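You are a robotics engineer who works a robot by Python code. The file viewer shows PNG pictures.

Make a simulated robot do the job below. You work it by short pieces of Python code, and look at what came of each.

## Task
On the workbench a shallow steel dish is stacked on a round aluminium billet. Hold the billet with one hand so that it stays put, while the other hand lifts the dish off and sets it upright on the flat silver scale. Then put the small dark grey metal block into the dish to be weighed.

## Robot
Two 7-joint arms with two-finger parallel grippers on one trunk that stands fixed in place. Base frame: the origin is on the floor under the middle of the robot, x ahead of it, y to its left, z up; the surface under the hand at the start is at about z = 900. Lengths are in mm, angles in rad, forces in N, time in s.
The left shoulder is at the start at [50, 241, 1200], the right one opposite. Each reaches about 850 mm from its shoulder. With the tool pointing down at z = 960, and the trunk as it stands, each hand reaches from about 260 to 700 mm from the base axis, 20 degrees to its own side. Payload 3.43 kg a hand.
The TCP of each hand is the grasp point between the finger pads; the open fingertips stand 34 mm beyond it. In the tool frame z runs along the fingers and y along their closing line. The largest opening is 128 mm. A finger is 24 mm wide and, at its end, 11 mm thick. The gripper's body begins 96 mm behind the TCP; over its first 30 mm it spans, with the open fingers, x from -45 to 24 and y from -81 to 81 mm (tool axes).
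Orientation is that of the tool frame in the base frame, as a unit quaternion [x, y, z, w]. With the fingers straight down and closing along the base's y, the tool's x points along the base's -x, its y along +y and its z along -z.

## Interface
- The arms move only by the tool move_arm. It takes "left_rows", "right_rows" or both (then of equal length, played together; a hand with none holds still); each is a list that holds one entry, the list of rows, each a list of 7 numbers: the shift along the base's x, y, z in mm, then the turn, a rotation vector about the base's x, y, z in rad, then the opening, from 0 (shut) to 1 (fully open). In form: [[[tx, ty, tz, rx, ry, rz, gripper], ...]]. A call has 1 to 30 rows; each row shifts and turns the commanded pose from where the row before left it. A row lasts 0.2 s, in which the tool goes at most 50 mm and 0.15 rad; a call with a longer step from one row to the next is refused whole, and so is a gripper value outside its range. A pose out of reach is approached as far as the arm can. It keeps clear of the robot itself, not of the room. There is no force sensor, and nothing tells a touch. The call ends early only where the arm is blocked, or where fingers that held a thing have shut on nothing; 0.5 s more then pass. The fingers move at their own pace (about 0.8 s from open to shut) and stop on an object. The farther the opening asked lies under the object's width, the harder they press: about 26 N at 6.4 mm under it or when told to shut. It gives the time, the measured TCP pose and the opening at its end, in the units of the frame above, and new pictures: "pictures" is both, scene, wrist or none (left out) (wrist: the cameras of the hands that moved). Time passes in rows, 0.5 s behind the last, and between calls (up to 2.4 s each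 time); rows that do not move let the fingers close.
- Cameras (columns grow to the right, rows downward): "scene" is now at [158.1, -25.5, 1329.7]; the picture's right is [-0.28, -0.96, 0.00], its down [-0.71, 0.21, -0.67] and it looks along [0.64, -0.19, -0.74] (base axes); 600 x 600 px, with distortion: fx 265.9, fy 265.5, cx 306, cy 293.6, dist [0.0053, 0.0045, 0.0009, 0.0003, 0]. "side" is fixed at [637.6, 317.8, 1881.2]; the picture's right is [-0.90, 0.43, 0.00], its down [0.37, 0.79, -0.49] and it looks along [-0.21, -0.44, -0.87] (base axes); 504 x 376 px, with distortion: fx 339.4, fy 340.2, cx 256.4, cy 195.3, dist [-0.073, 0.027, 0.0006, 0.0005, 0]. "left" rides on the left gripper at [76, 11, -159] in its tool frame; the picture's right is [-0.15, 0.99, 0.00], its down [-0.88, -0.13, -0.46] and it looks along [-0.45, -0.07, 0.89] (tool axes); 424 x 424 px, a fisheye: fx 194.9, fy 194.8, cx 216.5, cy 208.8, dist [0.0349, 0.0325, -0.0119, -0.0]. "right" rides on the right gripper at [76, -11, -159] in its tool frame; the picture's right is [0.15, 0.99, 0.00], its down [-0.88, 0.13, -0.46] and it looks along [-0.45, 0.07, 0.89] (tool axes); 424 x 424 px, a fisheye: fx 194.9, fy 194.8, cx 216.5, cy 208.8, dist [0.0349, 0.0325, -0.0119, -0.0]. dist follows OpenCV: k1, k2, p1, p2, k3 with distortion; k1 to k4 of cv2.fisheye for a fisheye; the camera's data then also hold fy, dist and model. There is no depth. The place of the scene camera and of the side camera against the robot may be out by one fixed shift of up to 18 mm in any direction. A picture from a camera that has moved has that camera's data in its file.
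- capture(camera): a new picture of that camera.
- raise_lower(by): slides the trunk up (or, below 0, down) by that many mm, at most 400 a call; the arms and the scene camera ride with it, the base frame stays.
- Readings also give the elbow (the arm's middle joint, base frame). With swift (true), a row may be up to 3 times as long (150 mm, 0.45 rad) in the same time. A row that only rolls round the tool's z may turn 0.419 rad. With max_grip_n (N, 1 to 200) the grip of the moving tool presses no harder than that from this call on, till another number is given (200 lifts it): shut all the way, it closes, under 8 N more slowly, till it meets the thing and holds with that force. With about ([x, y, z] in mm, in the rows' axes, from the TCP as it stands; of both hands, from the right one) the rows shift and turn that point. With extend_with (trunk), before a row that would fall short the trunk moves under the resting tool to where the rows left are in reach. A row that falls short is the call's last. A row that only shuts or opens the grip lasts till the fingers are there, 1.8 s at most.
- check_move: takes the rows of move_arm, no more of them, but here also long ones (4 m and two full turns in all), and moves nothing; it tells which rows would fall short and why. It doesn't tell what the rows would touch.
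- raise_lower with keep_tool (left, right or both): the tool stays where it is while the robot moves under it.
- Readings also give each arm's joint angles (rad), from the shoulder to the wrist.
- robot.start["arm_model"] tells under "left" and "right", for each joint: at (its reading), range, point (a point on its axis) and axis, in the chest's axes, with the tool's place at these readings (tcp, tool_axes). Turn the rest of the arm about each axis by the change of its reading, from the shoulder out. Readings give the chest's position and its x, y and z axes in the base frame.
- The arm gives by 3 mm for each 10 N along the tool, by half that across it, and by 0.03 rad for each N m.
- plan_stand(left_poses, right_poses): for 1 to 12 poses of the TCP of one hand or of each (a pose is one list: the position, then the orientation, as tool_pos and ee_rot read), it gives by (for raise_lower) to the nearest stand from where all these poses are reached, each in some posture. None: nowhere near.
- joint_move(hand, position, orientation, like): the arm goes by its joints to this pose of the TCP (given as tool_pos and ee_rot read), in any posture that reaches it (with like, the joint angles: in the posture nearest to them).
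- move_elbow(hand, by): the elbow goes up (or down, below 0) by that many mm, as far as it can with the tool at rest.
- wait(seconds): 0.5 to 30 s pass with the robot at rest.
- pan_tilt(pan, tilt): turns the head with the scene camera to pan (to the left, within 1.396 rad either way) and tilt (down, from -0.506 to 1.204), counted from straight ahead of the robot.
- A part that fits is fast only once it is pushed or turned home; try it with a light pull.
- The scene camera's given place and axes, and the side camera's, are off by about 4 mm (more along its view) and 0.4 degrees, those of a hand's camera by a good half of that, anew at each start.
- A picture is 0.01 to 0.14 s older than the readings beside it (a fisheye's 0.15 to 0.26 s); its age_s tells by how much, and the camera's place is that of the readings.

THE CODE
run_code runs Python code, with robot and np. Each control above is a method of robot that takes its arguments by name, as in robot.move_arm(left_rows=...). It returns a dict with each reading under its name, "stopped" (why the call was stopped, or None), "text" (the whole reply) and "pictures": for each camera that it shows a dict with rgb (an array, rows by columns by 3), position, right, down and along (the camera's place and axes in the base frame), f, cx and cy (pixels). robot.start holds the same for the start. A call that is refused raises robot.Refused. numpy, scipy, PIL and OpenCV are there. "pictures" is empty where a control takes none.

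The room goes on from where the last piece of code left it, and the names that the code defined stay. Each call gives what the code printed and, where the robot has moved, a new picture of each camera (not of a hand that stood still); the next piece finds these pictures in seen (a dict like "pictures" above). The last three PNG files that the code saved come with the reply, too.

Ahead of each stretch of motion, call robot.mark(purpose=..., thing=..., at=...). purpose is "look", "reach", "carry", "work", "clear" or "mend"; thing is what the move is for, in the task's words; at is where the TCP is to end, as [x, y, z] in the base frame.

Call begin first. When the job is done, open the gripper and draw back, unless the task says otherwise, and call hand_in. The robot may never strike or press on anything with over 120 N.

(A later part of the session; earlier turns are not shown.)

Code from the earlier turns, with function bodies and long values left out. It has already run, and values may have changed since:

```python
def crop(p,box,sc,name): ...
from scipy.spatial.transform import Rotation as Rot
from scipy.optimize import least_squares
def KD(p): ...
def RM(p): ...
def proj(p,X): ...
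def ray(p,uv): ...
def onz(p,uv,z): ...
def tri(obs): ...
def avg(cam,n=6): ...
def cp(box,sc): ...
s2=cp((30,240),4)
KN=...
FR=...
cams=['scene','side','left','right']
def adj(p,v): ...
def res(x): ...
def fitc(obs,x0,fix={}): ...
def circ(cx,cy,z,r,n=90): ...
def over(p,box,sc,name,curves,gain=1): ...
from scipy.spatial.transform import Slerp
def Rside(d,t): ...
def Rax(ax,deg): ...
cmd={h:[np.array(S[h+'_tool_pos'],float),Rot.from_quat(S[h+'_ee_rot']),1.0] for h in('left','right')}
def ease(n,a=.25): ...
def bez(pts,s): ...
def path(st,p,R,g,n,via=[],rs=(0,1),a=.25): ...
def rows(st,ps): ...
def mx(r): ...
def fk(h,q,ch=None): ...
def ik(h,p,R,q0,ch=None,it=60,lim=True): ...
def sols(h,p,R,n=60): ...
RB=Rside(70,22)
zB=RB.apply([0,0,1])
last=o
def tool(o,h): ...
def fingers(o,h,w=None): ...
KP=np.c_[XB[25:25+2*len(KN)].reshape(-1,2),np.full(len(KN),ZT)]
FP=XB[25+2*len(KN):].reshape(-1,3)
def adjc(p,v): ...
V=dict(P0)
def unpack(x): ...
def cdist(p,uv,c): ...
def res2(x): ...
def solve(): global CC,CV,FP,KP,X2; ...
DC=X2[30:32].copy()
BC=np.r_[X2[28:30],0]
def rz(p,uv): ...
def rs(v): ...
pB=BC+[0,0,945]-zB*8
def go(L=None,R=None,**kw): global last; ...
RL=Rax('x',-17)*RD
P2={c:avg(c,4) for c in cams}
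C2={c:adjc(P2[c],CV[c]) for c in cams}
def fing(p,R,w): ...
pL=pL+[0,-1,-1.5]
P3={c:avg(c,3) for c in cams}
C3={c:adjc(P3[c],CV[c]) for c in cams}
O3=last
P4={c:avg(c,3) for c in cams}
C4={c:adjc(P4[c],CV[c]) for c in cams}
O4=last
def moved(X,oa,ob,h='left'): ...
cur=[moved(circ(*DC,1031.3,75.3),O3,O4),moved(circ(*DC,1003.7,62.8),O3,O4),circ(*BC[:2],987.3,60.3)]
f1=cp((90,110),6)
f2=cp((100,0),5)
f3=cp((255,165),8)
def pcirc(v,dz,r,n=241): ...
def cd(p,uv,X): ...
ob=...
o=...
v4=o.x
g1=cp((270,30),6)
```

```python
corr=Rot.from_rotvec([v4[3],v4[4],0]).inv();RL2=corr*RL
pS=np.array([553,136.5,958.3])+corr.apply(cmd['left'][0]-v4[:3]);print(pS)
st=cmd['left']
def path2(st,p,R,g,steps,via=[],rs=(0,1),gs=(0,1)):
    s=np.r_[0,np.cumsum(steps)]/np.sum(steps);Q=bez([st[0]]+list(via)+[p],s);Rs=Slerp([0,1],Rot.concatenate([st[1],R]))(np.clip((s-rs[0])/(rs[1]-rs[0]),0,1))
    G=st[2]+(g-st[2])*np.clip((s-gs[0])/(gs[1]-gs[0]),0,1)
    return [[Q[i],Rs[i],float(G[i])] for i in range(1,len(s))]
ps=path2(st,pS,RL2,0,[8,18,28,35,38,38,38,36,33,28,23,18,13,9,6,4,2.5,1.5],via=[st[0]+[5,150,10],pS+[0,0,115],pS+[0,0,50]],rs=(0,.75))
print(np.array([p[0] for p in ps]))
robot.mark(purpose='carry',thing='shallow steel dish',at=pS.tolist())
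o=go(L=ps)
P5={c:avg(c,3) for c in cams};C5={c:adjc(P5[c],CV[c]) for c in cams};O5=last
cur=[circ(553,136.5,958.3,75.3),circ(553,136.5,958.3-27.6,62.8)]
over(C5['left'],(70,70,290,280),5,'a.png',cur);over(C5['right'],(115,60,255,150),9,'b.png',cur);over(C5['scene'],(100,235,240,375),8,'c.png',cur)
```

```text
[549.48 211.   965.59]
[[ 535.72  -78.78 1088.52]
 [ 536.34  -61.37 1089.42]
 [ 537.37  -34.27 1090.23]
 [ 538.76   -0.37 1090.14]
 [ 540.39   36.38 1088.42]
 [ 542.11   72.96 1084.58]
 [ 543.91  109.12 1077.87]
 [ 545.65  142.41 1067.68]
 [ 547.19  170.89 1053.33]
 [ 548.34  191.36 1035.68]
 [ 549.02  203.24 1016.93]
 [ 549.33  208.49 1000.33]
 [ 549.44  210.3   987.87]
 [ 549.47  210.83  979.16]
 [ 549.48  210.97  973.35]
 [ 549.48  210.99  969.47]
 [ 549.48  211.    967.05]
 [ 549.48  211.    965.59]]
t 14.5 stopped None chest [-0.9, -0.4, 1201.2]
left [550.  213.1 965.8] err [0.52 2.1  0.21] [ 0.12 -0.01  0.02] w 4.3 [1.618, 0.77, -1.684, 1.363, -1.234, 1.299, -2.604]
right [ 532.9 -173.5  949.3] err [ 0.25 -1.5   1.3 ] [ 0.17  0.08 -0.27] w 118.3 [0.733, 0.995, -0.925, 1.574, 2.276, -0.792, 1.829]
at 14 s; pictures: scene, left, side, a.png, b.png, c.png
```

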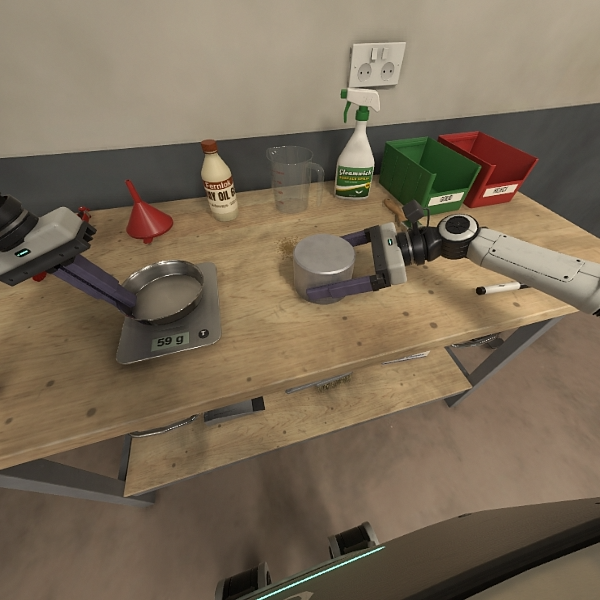

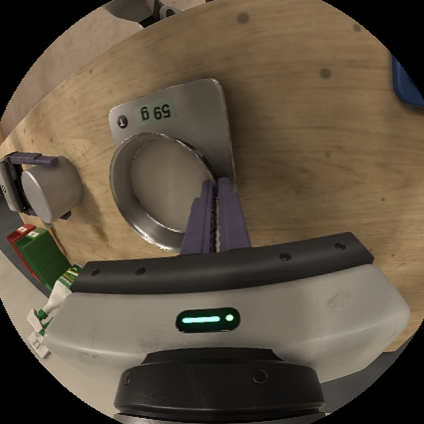

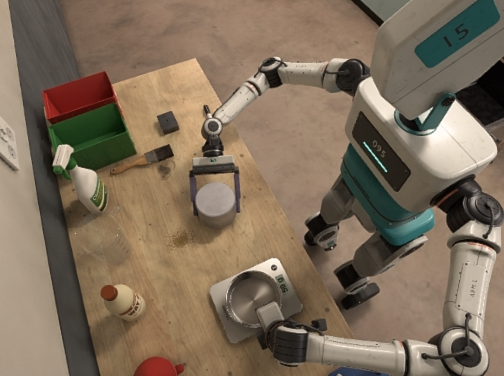

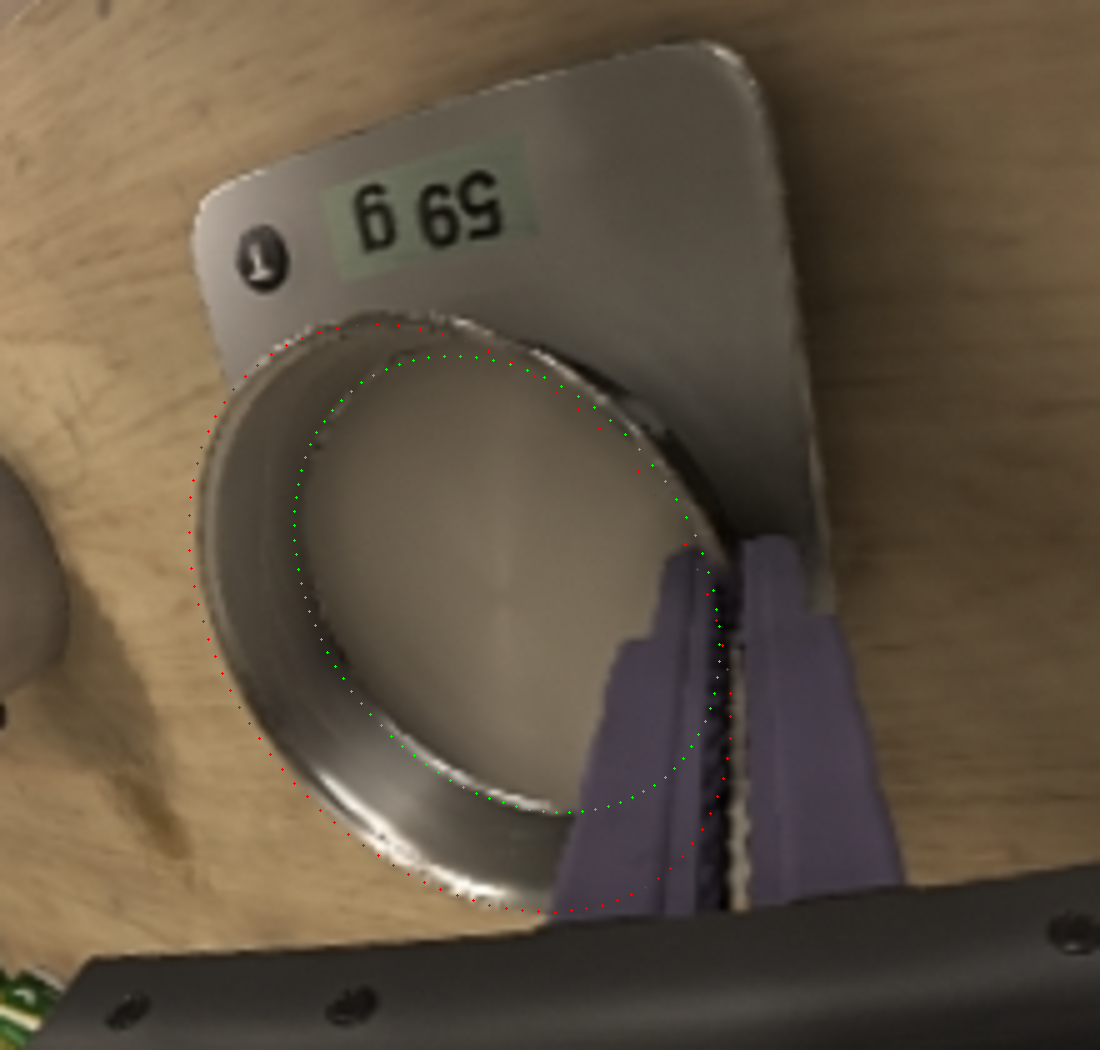

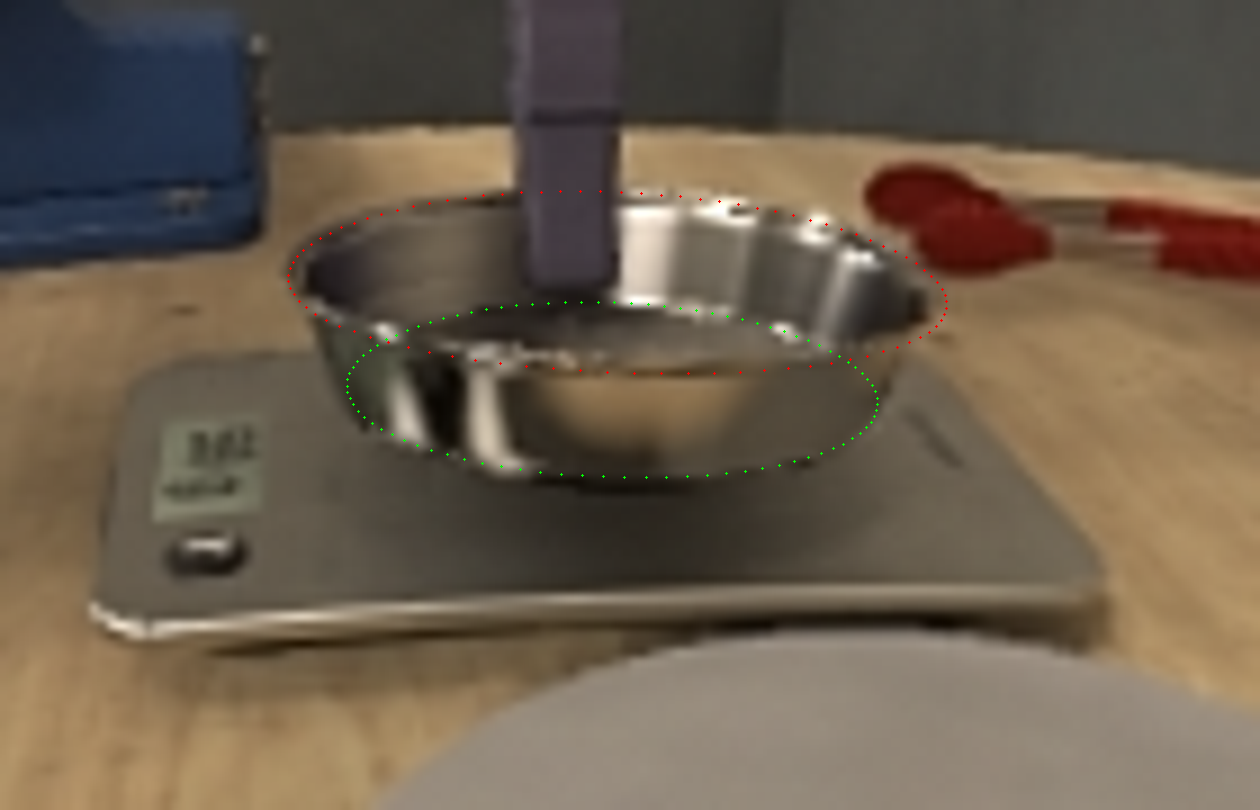

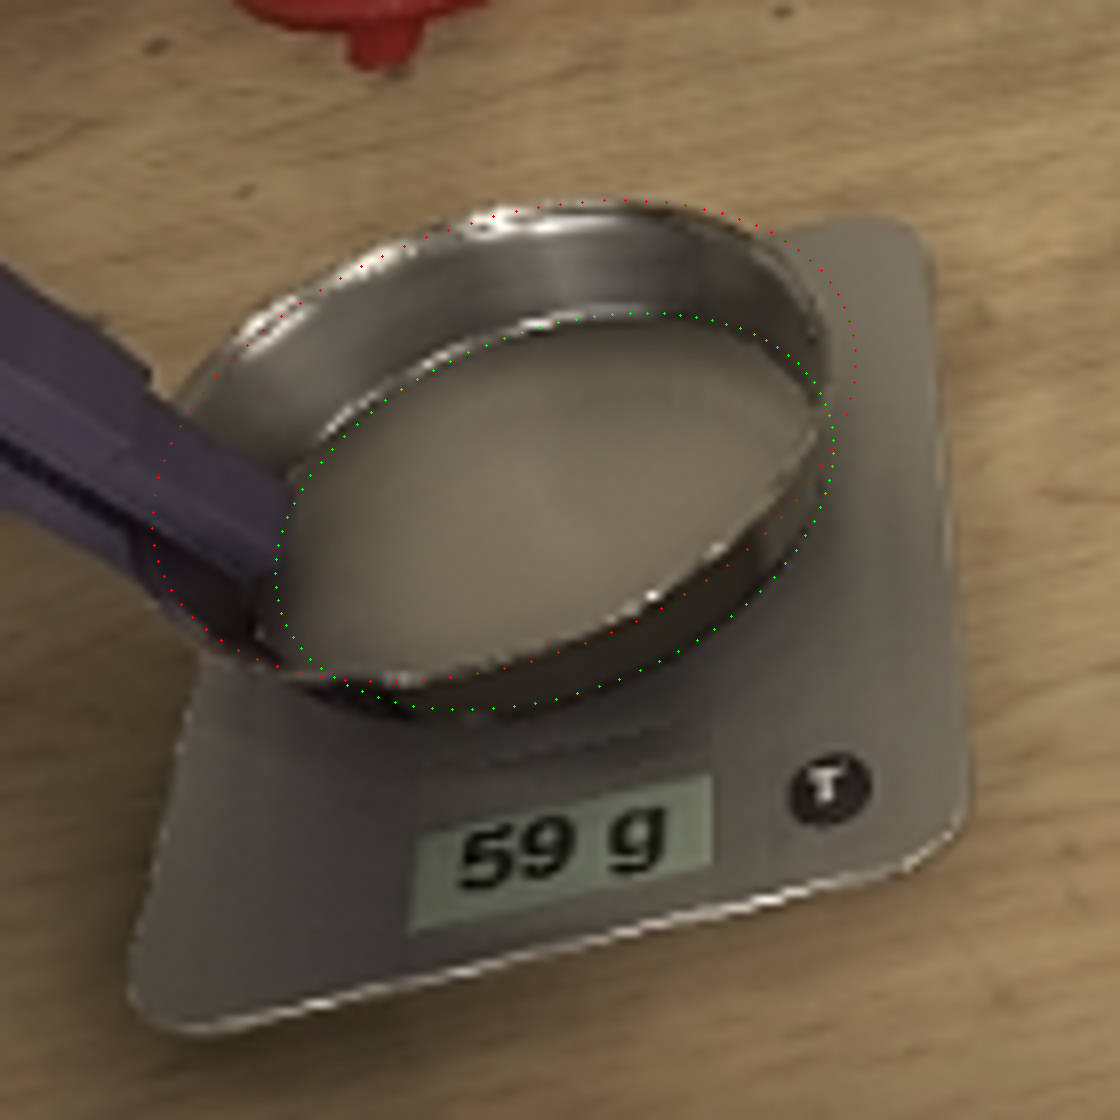

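```python
zL2=RL2.apply([0,0,1]);pP=np.array([490.,340.,1130.])
robot.mark(purpose='clear',thing='shallow steel dish',at=pP.tolist())
o=go(L=[[pS,RL2,.22]])
if o['left_gripper_width']>20:
    o=go(L=path2(cmd['left'],pP,RL2,.22,[8,18,28,36,40,38,30,18,8],via=[pS-zL2*70,pS-zL2*150]))
for lean,yaw in((10,200),(15,180),(15,200),(20,180),(20,200)):
    RK=Rside(90,90+lean);zK=RK.apply([0,0,1]);pK=np.array([566,-581,916])-zK*24
    ps=path(cmd['right'],pB-zB*100,RB,1,3);ps+=path(ps[-1],pK-zK*85,RK,.7,9,via=[[500,-400,1060]],a=.01);ps+=path(ps[-1],pK,RK,.7,2)
    RE=Rside(yaw,90+lean);pE=np.array([553,138,946])-RE.apply([0,0,24])
    ps+=path(ps[-1],pE,RE,.7,16,via=[pK+[0,0,180],[480,-200,1100],pE+[0,0,170]],a=.01)
    print(lean,yaw,robot.check_move(right_rows=[rows(cmd['right'],ps)])['text'])
```

```text
t 15.2 stopped None chest [-1.1, -0.5, 1201.2]
left [550.5 210.6 966.9] err [ 1.02 -0.4   1.31] [ 0.12 -0.01  0.02] w 28.3 [1.618, 0.766, -1.684, 1.361, -1.236, 1.299, -2.602]
right [ 532.9 -173.5  949.3] err [ 0.25 -1.5   1.3 ] [ 0.17  0.08 -0.27] w 118.3 [0.735, 0.995, -0.925, 1.573, 2.274, -0.792, 1.829]
t 17.5 stopped None chest [0.6, -0.7, 1199.3]
left [ 490.7  341.  1129.7] err [ 0.7  1.  -0.3] [ 0.12 -0.12  0.04] w 28.3 [1.908, 1.047, -1.576, 1.379, -1.133, 1.737, -2.717]
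right [ 532.8 -173.5  949.3] err [ 0.15 -1.5   1.3 ] [ 0.17  0.08 -0.27] w 118.3 [0.735, 0.997, -0.927, 1.576, 2.274, -0.791, 1.833]
10 200 right hand would fall short: row 30 (row 30: the arm would meet the robot's body; short by 14.0 mm and 0.035 rad; no clear posture reaches the last pose from here; it does with the tool turned by [0.227, -0.105, 0.035] rad about the base axes; with extend_with the robot looks for a place from which the rows are in reach)
15 180 right hand would fall short: row 30 (row 30: the arm would meet the robot's body; short by 16.0 mm and 0.035 rad; no clear posture reaches the last pose from here; it does with the tool turned by [0.244, 0.0, 0.07] rad about the base axes; with extend_with the robot looks for a place from which the rows are in reach)
15 200 every row is in reach
20 180 every row is in reach
20 200 every row is in reach
at 17 s; pictures: scene, left, side
```

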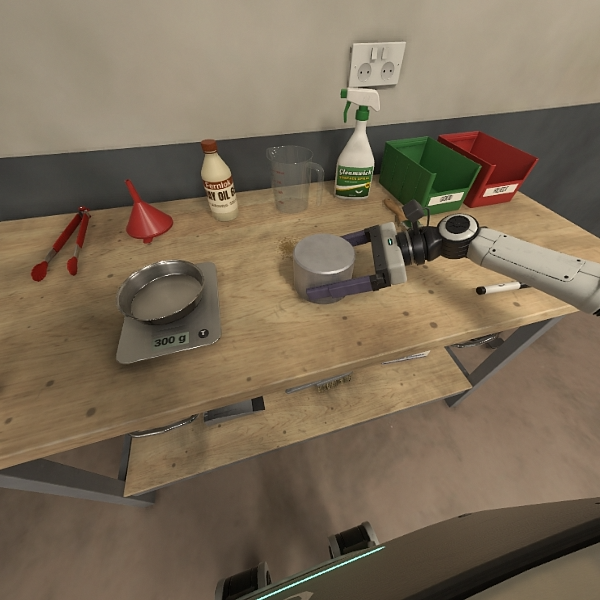

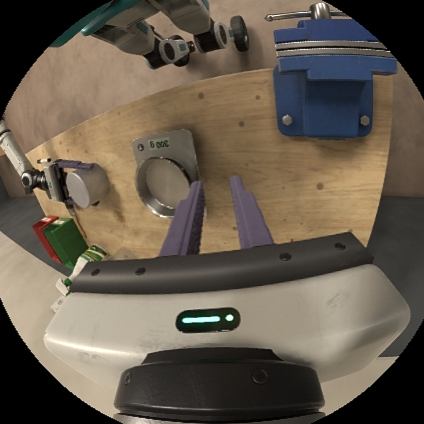

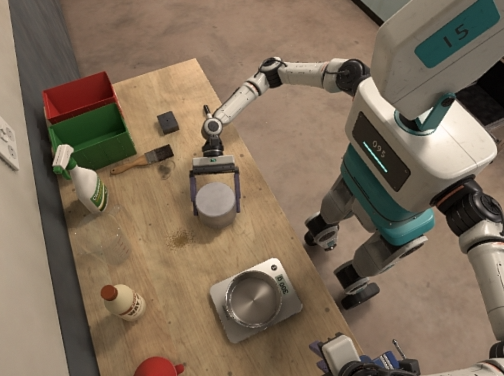

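```python
h1=cp((445,215),14);h2=cp((148,102),20)
print(onz(CC['scene'],[h1(200,230),h1(565,158),h1(805,345),h1(492,288)],926),onz(CC['scene'],[h1(135,343),h1(350,548),h1(742,458)],900.7))
RK=Rside(90,110);zK=RK.apply([0,0,1]);pK=np.array([566,-581,916.5])-zK*23.5;print(pK)
p1=pB-zB*95
ps=path2([pB,RB,1.],p1,RB,1,[6,14,21,26,28])
ps+=path2(ps[-1],pK-zK*70,RK,.7,[28,28,28,28,28,28,28,28,27,25,22,18,13,7],via=[p1-zB*90,pK-zK*150],gs=(.3,1),rs=(0,.97))
print(mx(rows(cmd['right'],ps)),np.array([p[0] for p in ps]))
assert mx(rows(cmd['right'],ps))[1]<.15
robot.mark(purpose='clear',thing='round aluminium billet',at=pB.tolist())
o=go(R=[[pB,RB,1.]])
if o['right_gripper_width']>126:
    robot.mark(purpose='reach',thing='small dark grey metal block',at=pK.tolist())
    o=go(R=ps)
```

```text
[[ 594.47 -542.47  926.  ]
 [ 595.92 -620.35  926.  ]
 [ 537.74 -620.61  926.  ]
 [ 565.97 -580.44  926.  ]] [[ 595.52 -542.18  900.7 ]
 [ 535.23 -541.29  900.7 ]
 [ 537.88 -624.27  900.7 ]]
[ 566.   -572.96  938.58]
(np.float64(27.999999999999925), np.float64(0.134630829887709)) [[ 530.75 -177.22  950.24]
 [ 526.31 -189.42  955.49]
 [ 519.65 -207.72  963.36]
 [ 511.4  -230.37  973.1 ]
 [ 502.52 -254.77  983.58]
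 [ 497.5  -279.47  993.67]
 [ 497.5  -304.96 1003.15]
 [ 500.5  -330.58 1011.82]
 [ 505.46 -356.17 1019.62]
 [ 511.82 -381.73 1026.47]
 [ 519.23 -407.28 1032.23]
 [ 527.43 -432.85 1036.67]
 [ 536.23 -458.46 1039.39]
 [ 545.06 -483.16 1039.71]
 [ 553.26 -505.84 1036.91]
 [ 559.94 -525.02 1030.37]
 [ 564.16 -538.79 1020.58]
 [ 565.77 -546.24 1010.56]
 [ 566.   -549.02 1004.36]]
t 18.2 stopped None chest [0.2, -0.5, 1199.3]
left [ 490.5  341.4 1129.7] err [ 0.5  1.4 -0.3] [ 0.12 -0.01  0.02] w 28.3 [1.908, 1.045, -1.576, 1.377, -1.133, 1.738, -2.719]
right [ 530.8 -172.2  948.3] err [-1.85 -0.2   0.3 ] [ 0.01  0.08 -0.07] w 127.9 [0.737, 0.997, -0.927, 1.574, 2.272, -0.796, 1.833]
t 22.3 stopped None chest [0.6, 0.0, 1200.2]
left [ 490.6  341.3 1129.6] err [ 0.6  1.3 -0.4] [ 0.12 -0.01  0.02] w 28.3 [1.906, 1.047, -1.576, 1.379, -1.134, 1.735, -2.719]
right [ 565.2 -549.4 1003.9] err [-0.8  -0.38 -0.46] [-0.12  0.05 -0.17] w 89.9 [1.48, 0.855, -1.279, 0.923, 1.03, -1.723, 1.567]
at 22 s; pictures: scene, right, side
```

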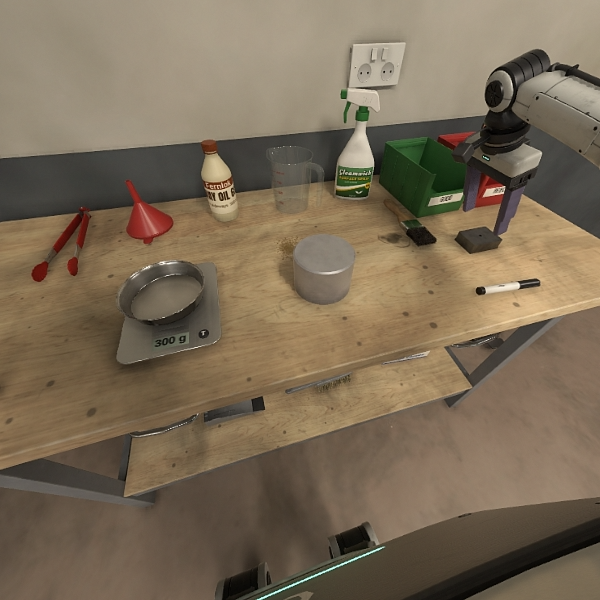

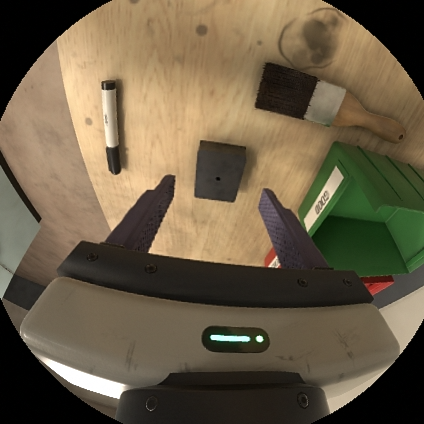

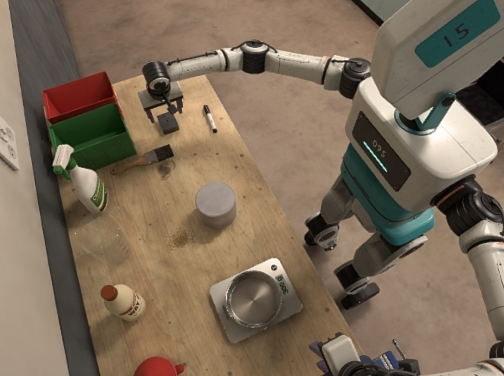

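```python
P6={c:avg(c,3) for c in cams};C6={c:adjc(P6[c],CV[c]) for c in cams};O6=last
def box(c,hx,hy,z0,z1):
    L=[]
    for z in(z0,z1):
        for s in(-1,1):
            L+=[[c[0]+t*hx,c[1]+s*hy,z] for t in np.linspace(-1,1,14)]+[[c[0]+s*hx,c[1]+t*hy,z] for t in np.linspace(-1,1,18)]
    return np.array(L+[[c[0],c[1],z1]])
BX=box((566,-581),29.5,39.5,900.7,926)
over(C6['right'],(160,120,280,220),10,'a.png',[BX,fingers(last,'right')])
over(C6['right'],(80,0,280,100),6,'b.png',[KP])
cur=[circ(553,139,958.3,75.3),circ(553,139,958.3-27.6,62.8),KP,FP]
over(C6['left'],(120,115,220,225),10,'c.png',cur)
print(tri([(C6['right'],(218.3,178.6)),(CC['scene'],FR[1]['scene']),(CC['side'],FR[1]['side'])]))
```

```text
(array([ 566.01, -581.37,  925.71]), [array([ 0. , -0.5]), array([0.1, 0. ]), array([-0.1, -0.1])])
at 22 s; pictures: a.png, b.png, c.png
```

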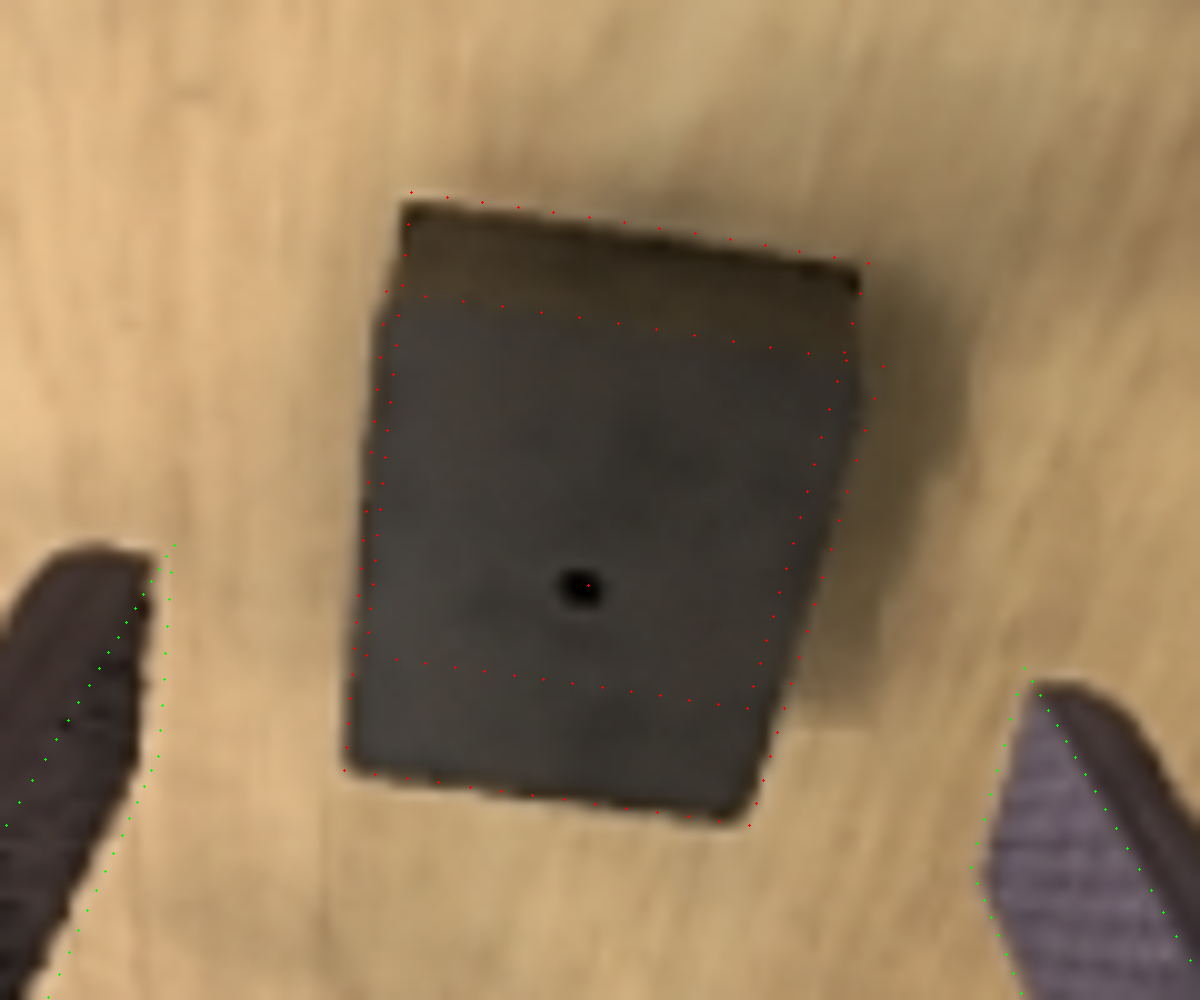

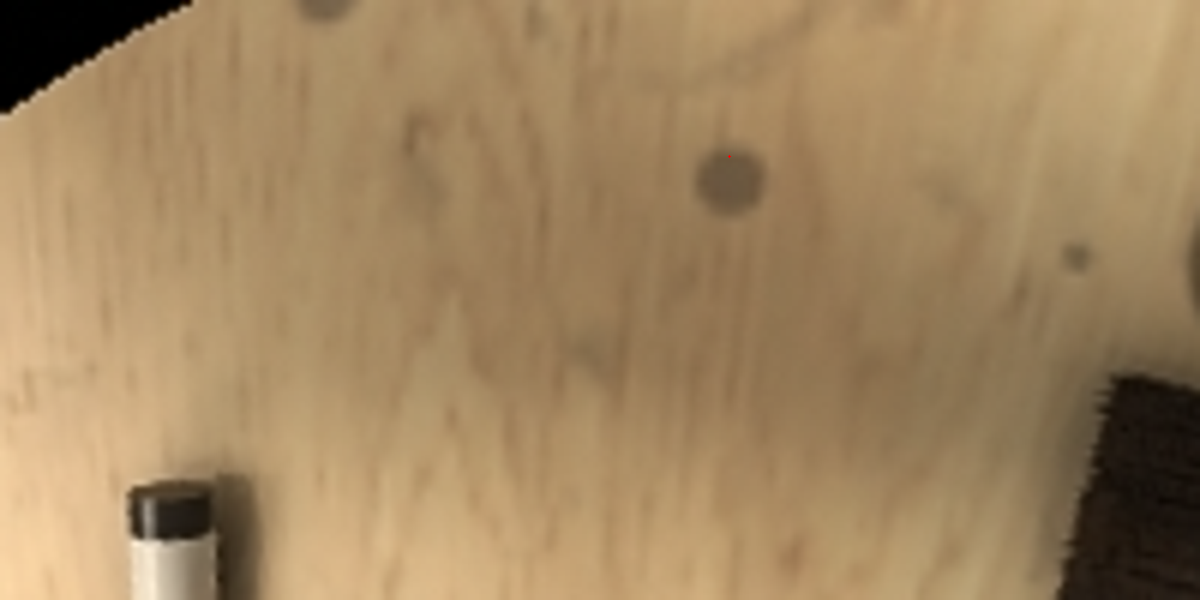

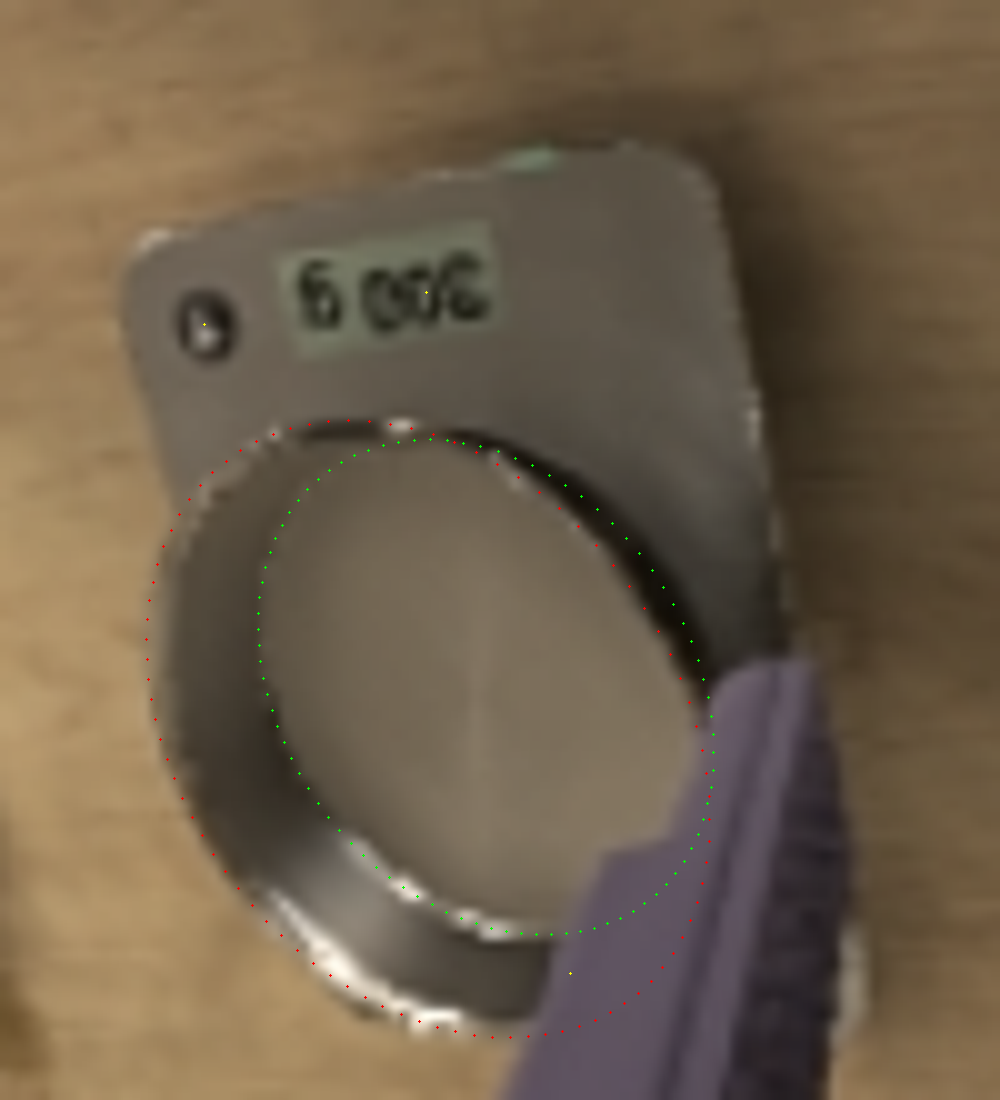

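```python
k1=cp((80,0),6);k2=cp((160,120),10);k3=cp((110,100),7)
V['right6']=P6['right'];KN[0]['right6']=k1(731,181);FR[1]['right6']=k2(580,588)
V['left2']=P2['left'];KN[5]['left2']=k3(521,53);KN[2]['left2']=k3(160,70);KN[7]['left2']=g1(119,114);KN[10]['left2']=g1(843,1175);FR[0]['left2']=g1(404,458);FR[2]['left2']=g1(635,476);FR[3]['left2']=g1(541,1072)
oldCV=CV;oldCC=CC
solve();print(KP[0])
print(onz(CC['right6'],[k2(403,200),k2(862,265)],X2[24]),onz(CC['right6'],[k2(343,772),k2(745,830),k2(580,588)],FP[1,2]))
```

```text
56.64021310807236 355 1.6955118608004789
[[-1.7529  9.0926  9.1621 -0.0046 -0.0023 -0.0089]
 [ 6.5152  5.0815  2.3094 -0.0028  0.0032 -0.0043]
 [ 0.8276  1.3527 -2.9568 -0.0036  0.0017 -0.0038]
 [ 0.2446 -0.9057  0.4009 -0.0067  0.0041 -0.0046]]
[[ 0.4318  0.1715 -0.9459 -0.0003  0.0013 -0.0006]
 [-0.4428  0.0736  0.5881  0.     -0.0026  0.0004]
 [-0.2713  0.3507  0.0143 -0.0025  0.0019 -0.0012]
 [ 0.0366 -0.0592 -0.662   0.0006  0.0001 -0.0001]
 [-0.348  -0.0331  0.6472 -0.0003 -0.001  -0.    ]]
z 900.5873915923976 1.0124232184630164 fing [11.62  1.96 31.82] billet [ 534.91 -166.08] [0.75 0.84] dish [ 535.16 -166.25] rb 60.26926989466979
['rim', 'base', 'top', 'floor', 'out'] [[1031.55   75.45]
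 [ 901.88   59.09]
 [ 987.51   60.57]
 [1004.03   62.9 ]
 [1000.53   63.16]]
[[ 457.15   78.61  920.21]
 [ 565.07 -580.96  927.  ]
 [ 458.98  144.06  918.48]
 [ 633.26  136.14  918.91]]
[ 523.66 -413.16  900.59]
[[ 535.22 -542.18  900.59]
 [ 594.97 -541.35  900.59]] [[ 536.16 -620.16  927.  ]
 [ 595.12 -620.8   927.  ]
 [ 564.98 -580.76  927.  ]]
at 22 s; pictures: none, as the robot has not moved
```

```python
pK=np.array([565.8,-573.2,939.2])
robot.mark(purpose='reach',thing='small dark grey metal block',at=pK.tolist())
o=go(R=path2(cmd['right'],pK,RK,.62,[8,17,20,14,8,3]))
if o['stopped'] is None and np.abs(tool(o,'right')[0]-pK).max()<4:
    o=go(R=[[pK,RK,0.]])
P7={c:avg(c,3) for c in('right','scene')};C7={c:adjc(P7[c],CV[c]) for c in P7};O7=last
BX=box((565.2,-581),30,39.5,900.6,927)
over(C7['right'],(160,120,280,240),8,'a.png',[BX]);over(C7['scene'],(435,195,525,275),10,'b.png',[BX])
```

```text
t 24.0 stopped None chest [0.6, 0.1, 1200.2]
left [ 490.6  341.3 1129.6] err [ 0.6  1.3 -0.4] [ 0.12 -0.01  0.02] w 28.3 [1.906, 1.047, -1.576, 1.379, -1.134, 1.735, -2.719]
right [ 565.4 -575.4  938.5] err [-0.4 -2.2 -0.7] [-0.36  0.19  0.13] w 80.1 [1.365, 0.841, -1.269, 0.817, 1.019, -1.569, 1.52]
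t 25.1 stopped None chest [0.5, 0.1, 1200.2]
left [ 490.5  341.3 1129.6] err [ 0.5  1.3 -0.4] [ 0.12 -0.01  0.02] w 28.3 [1.906, 1.047, -1.576, 1.379, -1.134, 1.735, -2.719]
right [ 565.3 -575.4  938.5] err [-0.5 -2.2 -0.7] [-0.2   0.19  0.13] w 0.0 [1.365, 0.841, -1.269, 0.819, 1.019, -1.569, 1.52]
at 25 s; pictures: scene, right, side, a.png, b.png
```

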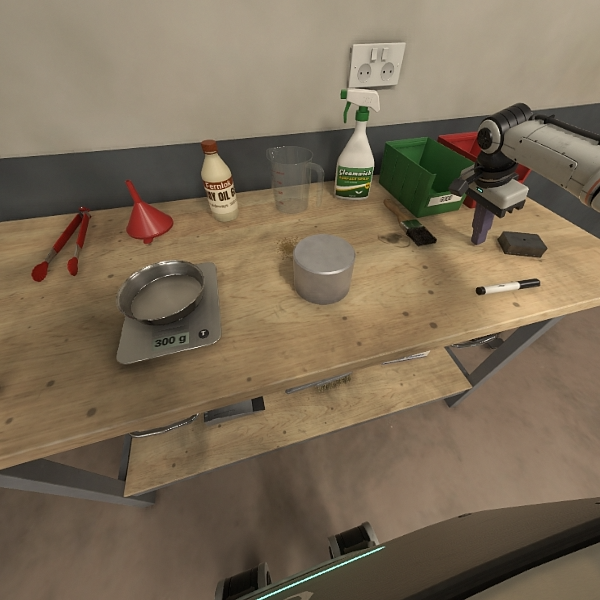

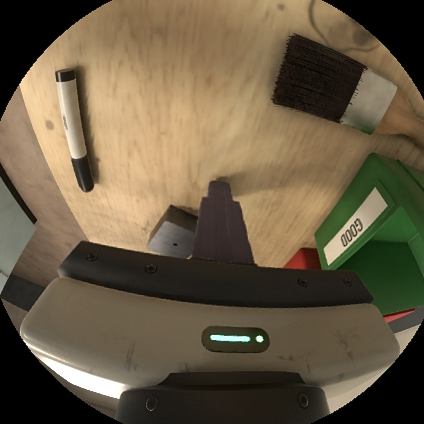

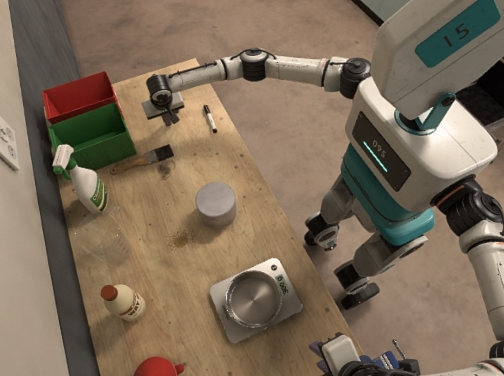

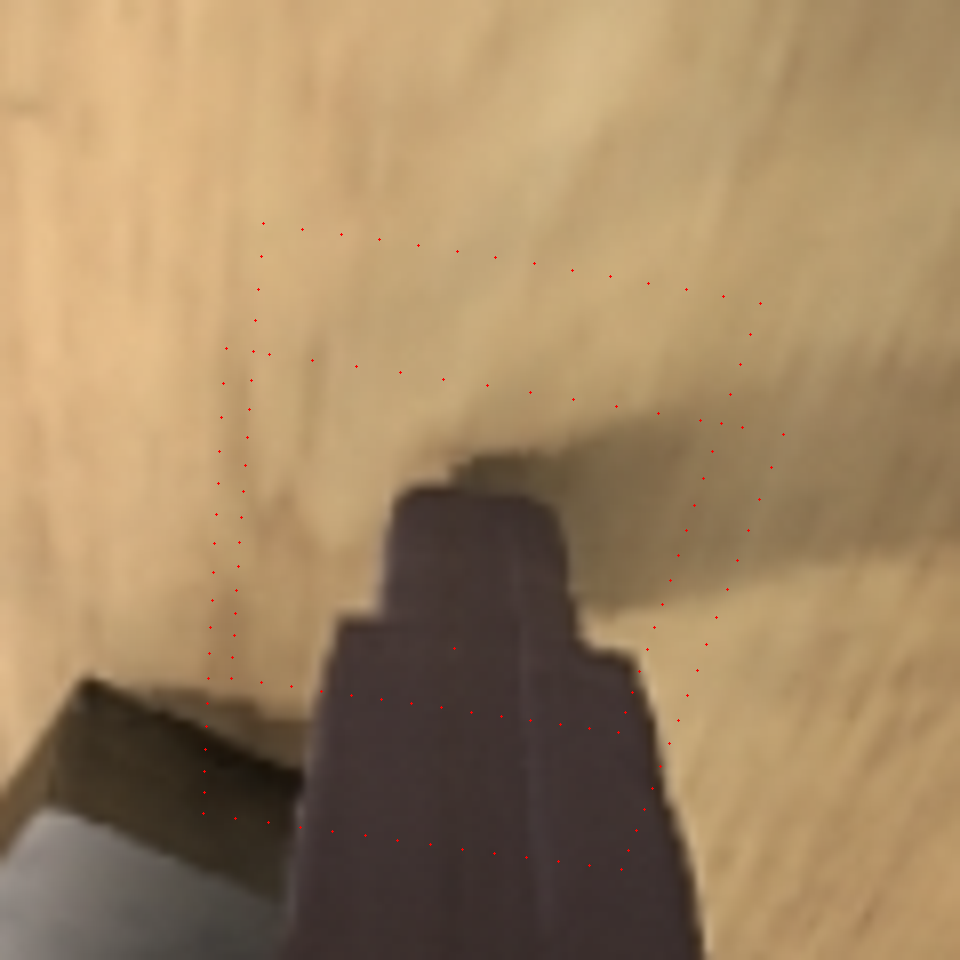

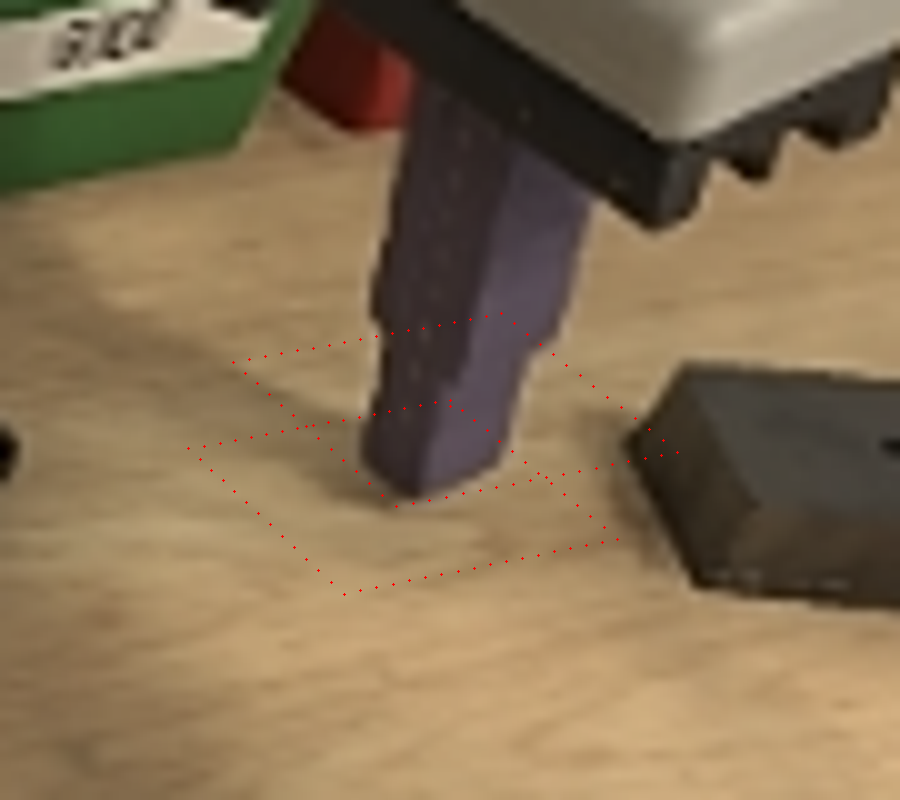

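```python
P8={c:avg(c,4) for c in cams};C8={c:adjc(P8[c],CV[c]) for c in cams}
crop(P8['scene'],(488,220,558,270),14,'a.png');crop(P8['right'],(135,195,215,270),12,'b.png');crop(P8['side'],(135,75,235,145),10,'c.png')
print(np.abs(P8['scene']['rgb'][225:265,495:555].astype(float)-P7['scene']['rgb'][225:265,495:555]).mean())
```

```text
0.46805555555555556
at 25 s; pictures: a.png, b.png, c.png
```

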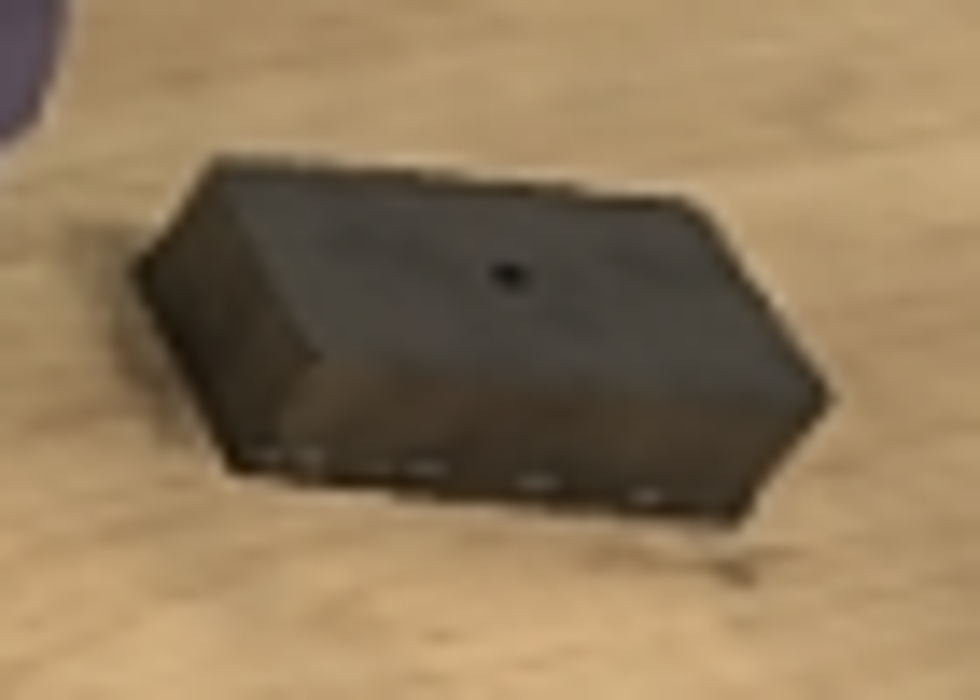

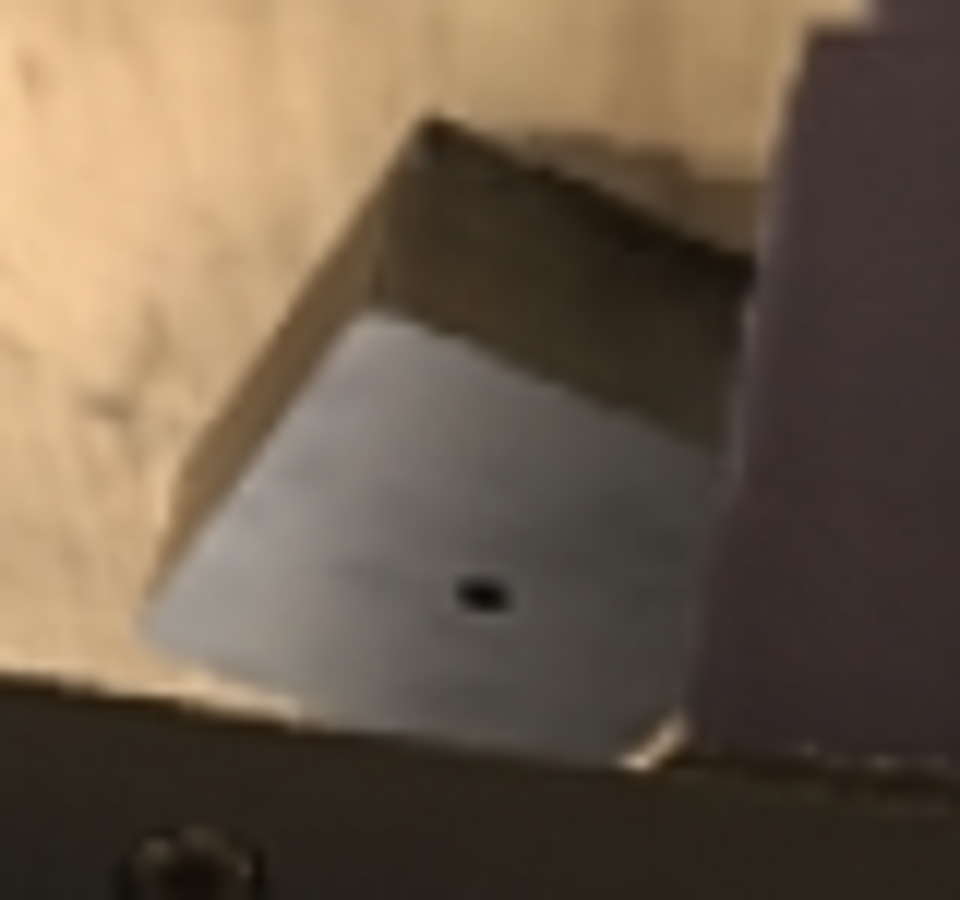

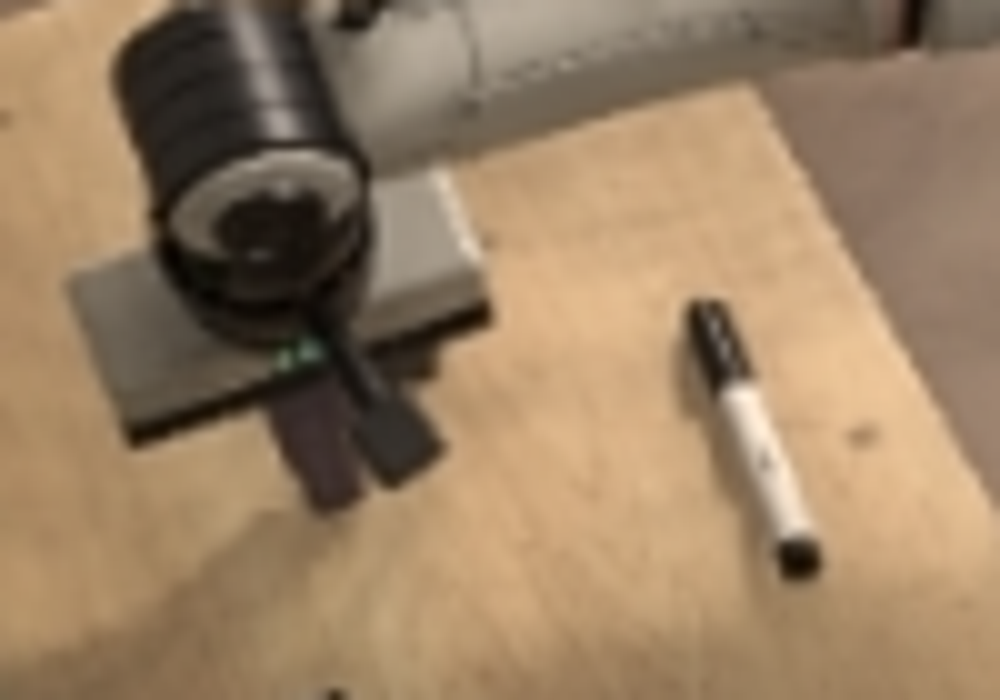

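```python
m1=cp((488,220),14);m2=cp((135,195),12)
H=tri([(C8['scene'],m1(509,274)),(C8['right'],m2(483,595))]);print(H)
A=onz(C8['scene'],[m1(213,153),m1(697,197),m1(838,400),m1(322,356)],926.5);print(A,A.mean(0))
Bm=onz(C8['scene'],[m1(127,268),m1(228,476),m1(738,529)],900.6);print(Bm)
Wt=onz(C8['right'],[m2(365,308),m2(135,637),m2(720,455),m2(483,595)],926.5);Wb=onz(C8['right'],[m2(425,110),m2(750,257)],900.6);print(Wt,Wb)
an=lambda u:np.degrees(np.arctan2(u[1],u[0]))
print(an(A[0]-A[1]),an(Bm[1]-Bm[2]),an(Wt[0]-Wt[1]),90+an(Wt[2]-Wt[0]),90+an(Wb[1]-Wb[0]))
```

```text
(array([ 522.67, -670.83,  928.21]), [array([ 0.2, -0.2]), array([ 0. , -0.4])])
[[ 566.95 -650.59  926.5 ]
 [ 533.33 -721.8   926.5 ]
 [ 481.35 -697.2   926.5 ]
 [ 513.66 -624.8   926.5 ]] [ 523.82 -673.6   926.5 ]
[[ 568.26 -650.24  900.6 ]
 [ 513.94 -623.65  900.6 ]
 [ 479.3  -696.09  900.6 ]]
[[ 511.75 -624.72  926.5 ]
 [ 477.84 -697.75  926.5 ]
 [ 547.29 -640.64  926.5 ]
 [ 522.19 -674.7   926.5 ]] [[ 512.11 -624.09  900.6 ]
 [ 547.22 -640.2   900.6 ]]
64.72898685636221 64.43775361677672 65.09302071242038 65.86969538775654 65.35773337008945
at 25 s; pictures: none, as the robot has not moved
```

```python
KC=np.array([522.3,-673.5]);RK=Rside(155,110);zK=RK.apply([0,0,1]);pK=np.r_[KC,917]-zK*23.5;print(pK)
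st=cmd['right']
ps=path2(st,pK,RK,.84,[10,17,20,18,15,13,12,12,13,15,16,15,12,7,3],via=[st[0]+[0,10,85],pK-zK*95],rs=(.1,.72),gs=(.1,.55))
print(mx(rows(st,ps)),np.array([[*p[0],p[2]] for p in ps]))
print(robot.check_move(right_rows=[rows(st,ps)])['text'])
# clearance of finger tips from block
Rb=Rax('z',65)
for p in ps:
    pts=p[0]+p[1].apply([[x,s*(p[2]*64+t),34] for x in(-12,0,12) for s in(-1,1) for t in(0,13)]);q=Rb.inv().apply(pts-np.r_[KC,914]);print(round(np.linalg.norm(np.maximum(np.abs(q)-[40,30,13],0),axis=1).min(),1),end=' ')
```

```text
[ 515.02 -670.1   939.08]
(np.float64(19.71271660660947), np.float64(0.18482633004175877)) [[ 565.42 -572.48  949.07    0.  ]
 [ 562.82 -573.62  965.63    0.07]
 [ 556.26 -579.54  983.26    0.26]
 [ 547.54 -589.12  995.39    0.43]
 [ 539.09 -599.49 1001.78    0.57]
 [ 531.57 -609.6  1004.3     0.69]
 [ 524.92 -619.43 1004.07    0.8 ]
 [ 518.94 -629.33 1001.37    0.84]
 [ 513.71 -639.62  995.73    0.84]
 [ 509.81 -650.17  986.09    0.84]
 [ 508.53 -659.11  973.12    0.84]
 [ 509.81 -665.07  959.59    0.84]
 [ 512.24 -668.31  948.42    0.84]
 [ 514.12 -669.64  941.88    0.84]
 [ 515.02 -670.1   939.08    0.84]]
every row is in reach
43.5 40.7 36.6 37.4 39.3 42.0 41.7 38.5 32.7 23.0 12.0 11.4 13.3 13.7 13.8
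at 25 s; pictures: scene, side
```

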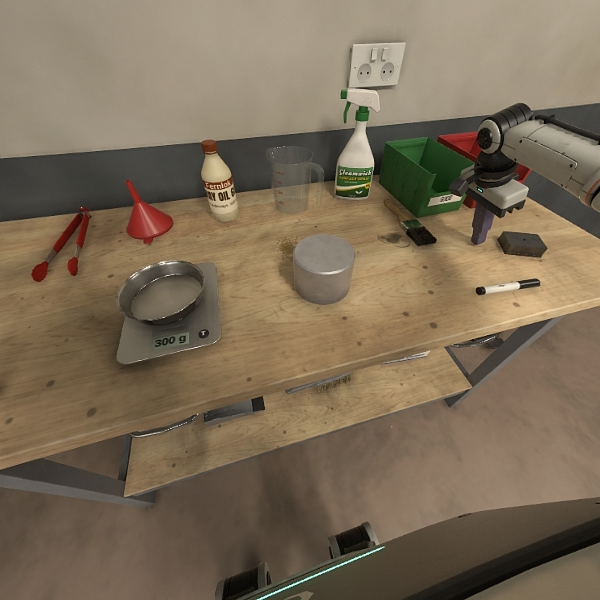

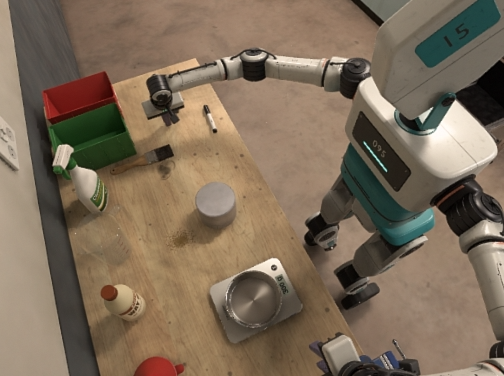

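```python
ps=path2(st,pK,RK,.84,[10,16,17,17,16,15,14,14,14,15,15,14,11,7,3],via=[st[0]+[0,10,85],pK-zK*100],rs=(0,.7),gs=(.03,.45))
robot.mark(purpose='mend',thing='small dark grey metal block',at=pK.tolist())
o=go(R=ps)
P9={c:avg(c,3) for c in('right','scene')};C9={c:adjc(P9[c],CV[c]) for c in P9};O9=last
BX=np.r_[KC,0]+Rax('z',-25).apply(box((0,0),30,39.5,900.6,926.5))
over(C9['right'],(140,120,300,250),7,'a.png',[BX,fingers(last,'right')]);over(C9['scene'],(480,200,570,280),10,'b.png',[BX])
```

```text
t 28.4 stopped None chest [0.6, 0.1, 1200.5]
left [ 490.6  341.3 1129.6] err [ 0.6  1.3 -0.4] [ 0.12 -0.01  0.02] w 28.3 [1.906, 1.047, -1.576, 1.379, -1.134, 1.735, -2.719]
right [ 515.3 -669.6  939.1] err [0.28 0.5  0.02] [-0.15 -0.03 -0.13] w 107.1 [1.237, 1.255, -1.216, 0.979, 1.412, -1.197, 0.155]
at 28 s; pictures: scene, right, side, a.png, b.png
```

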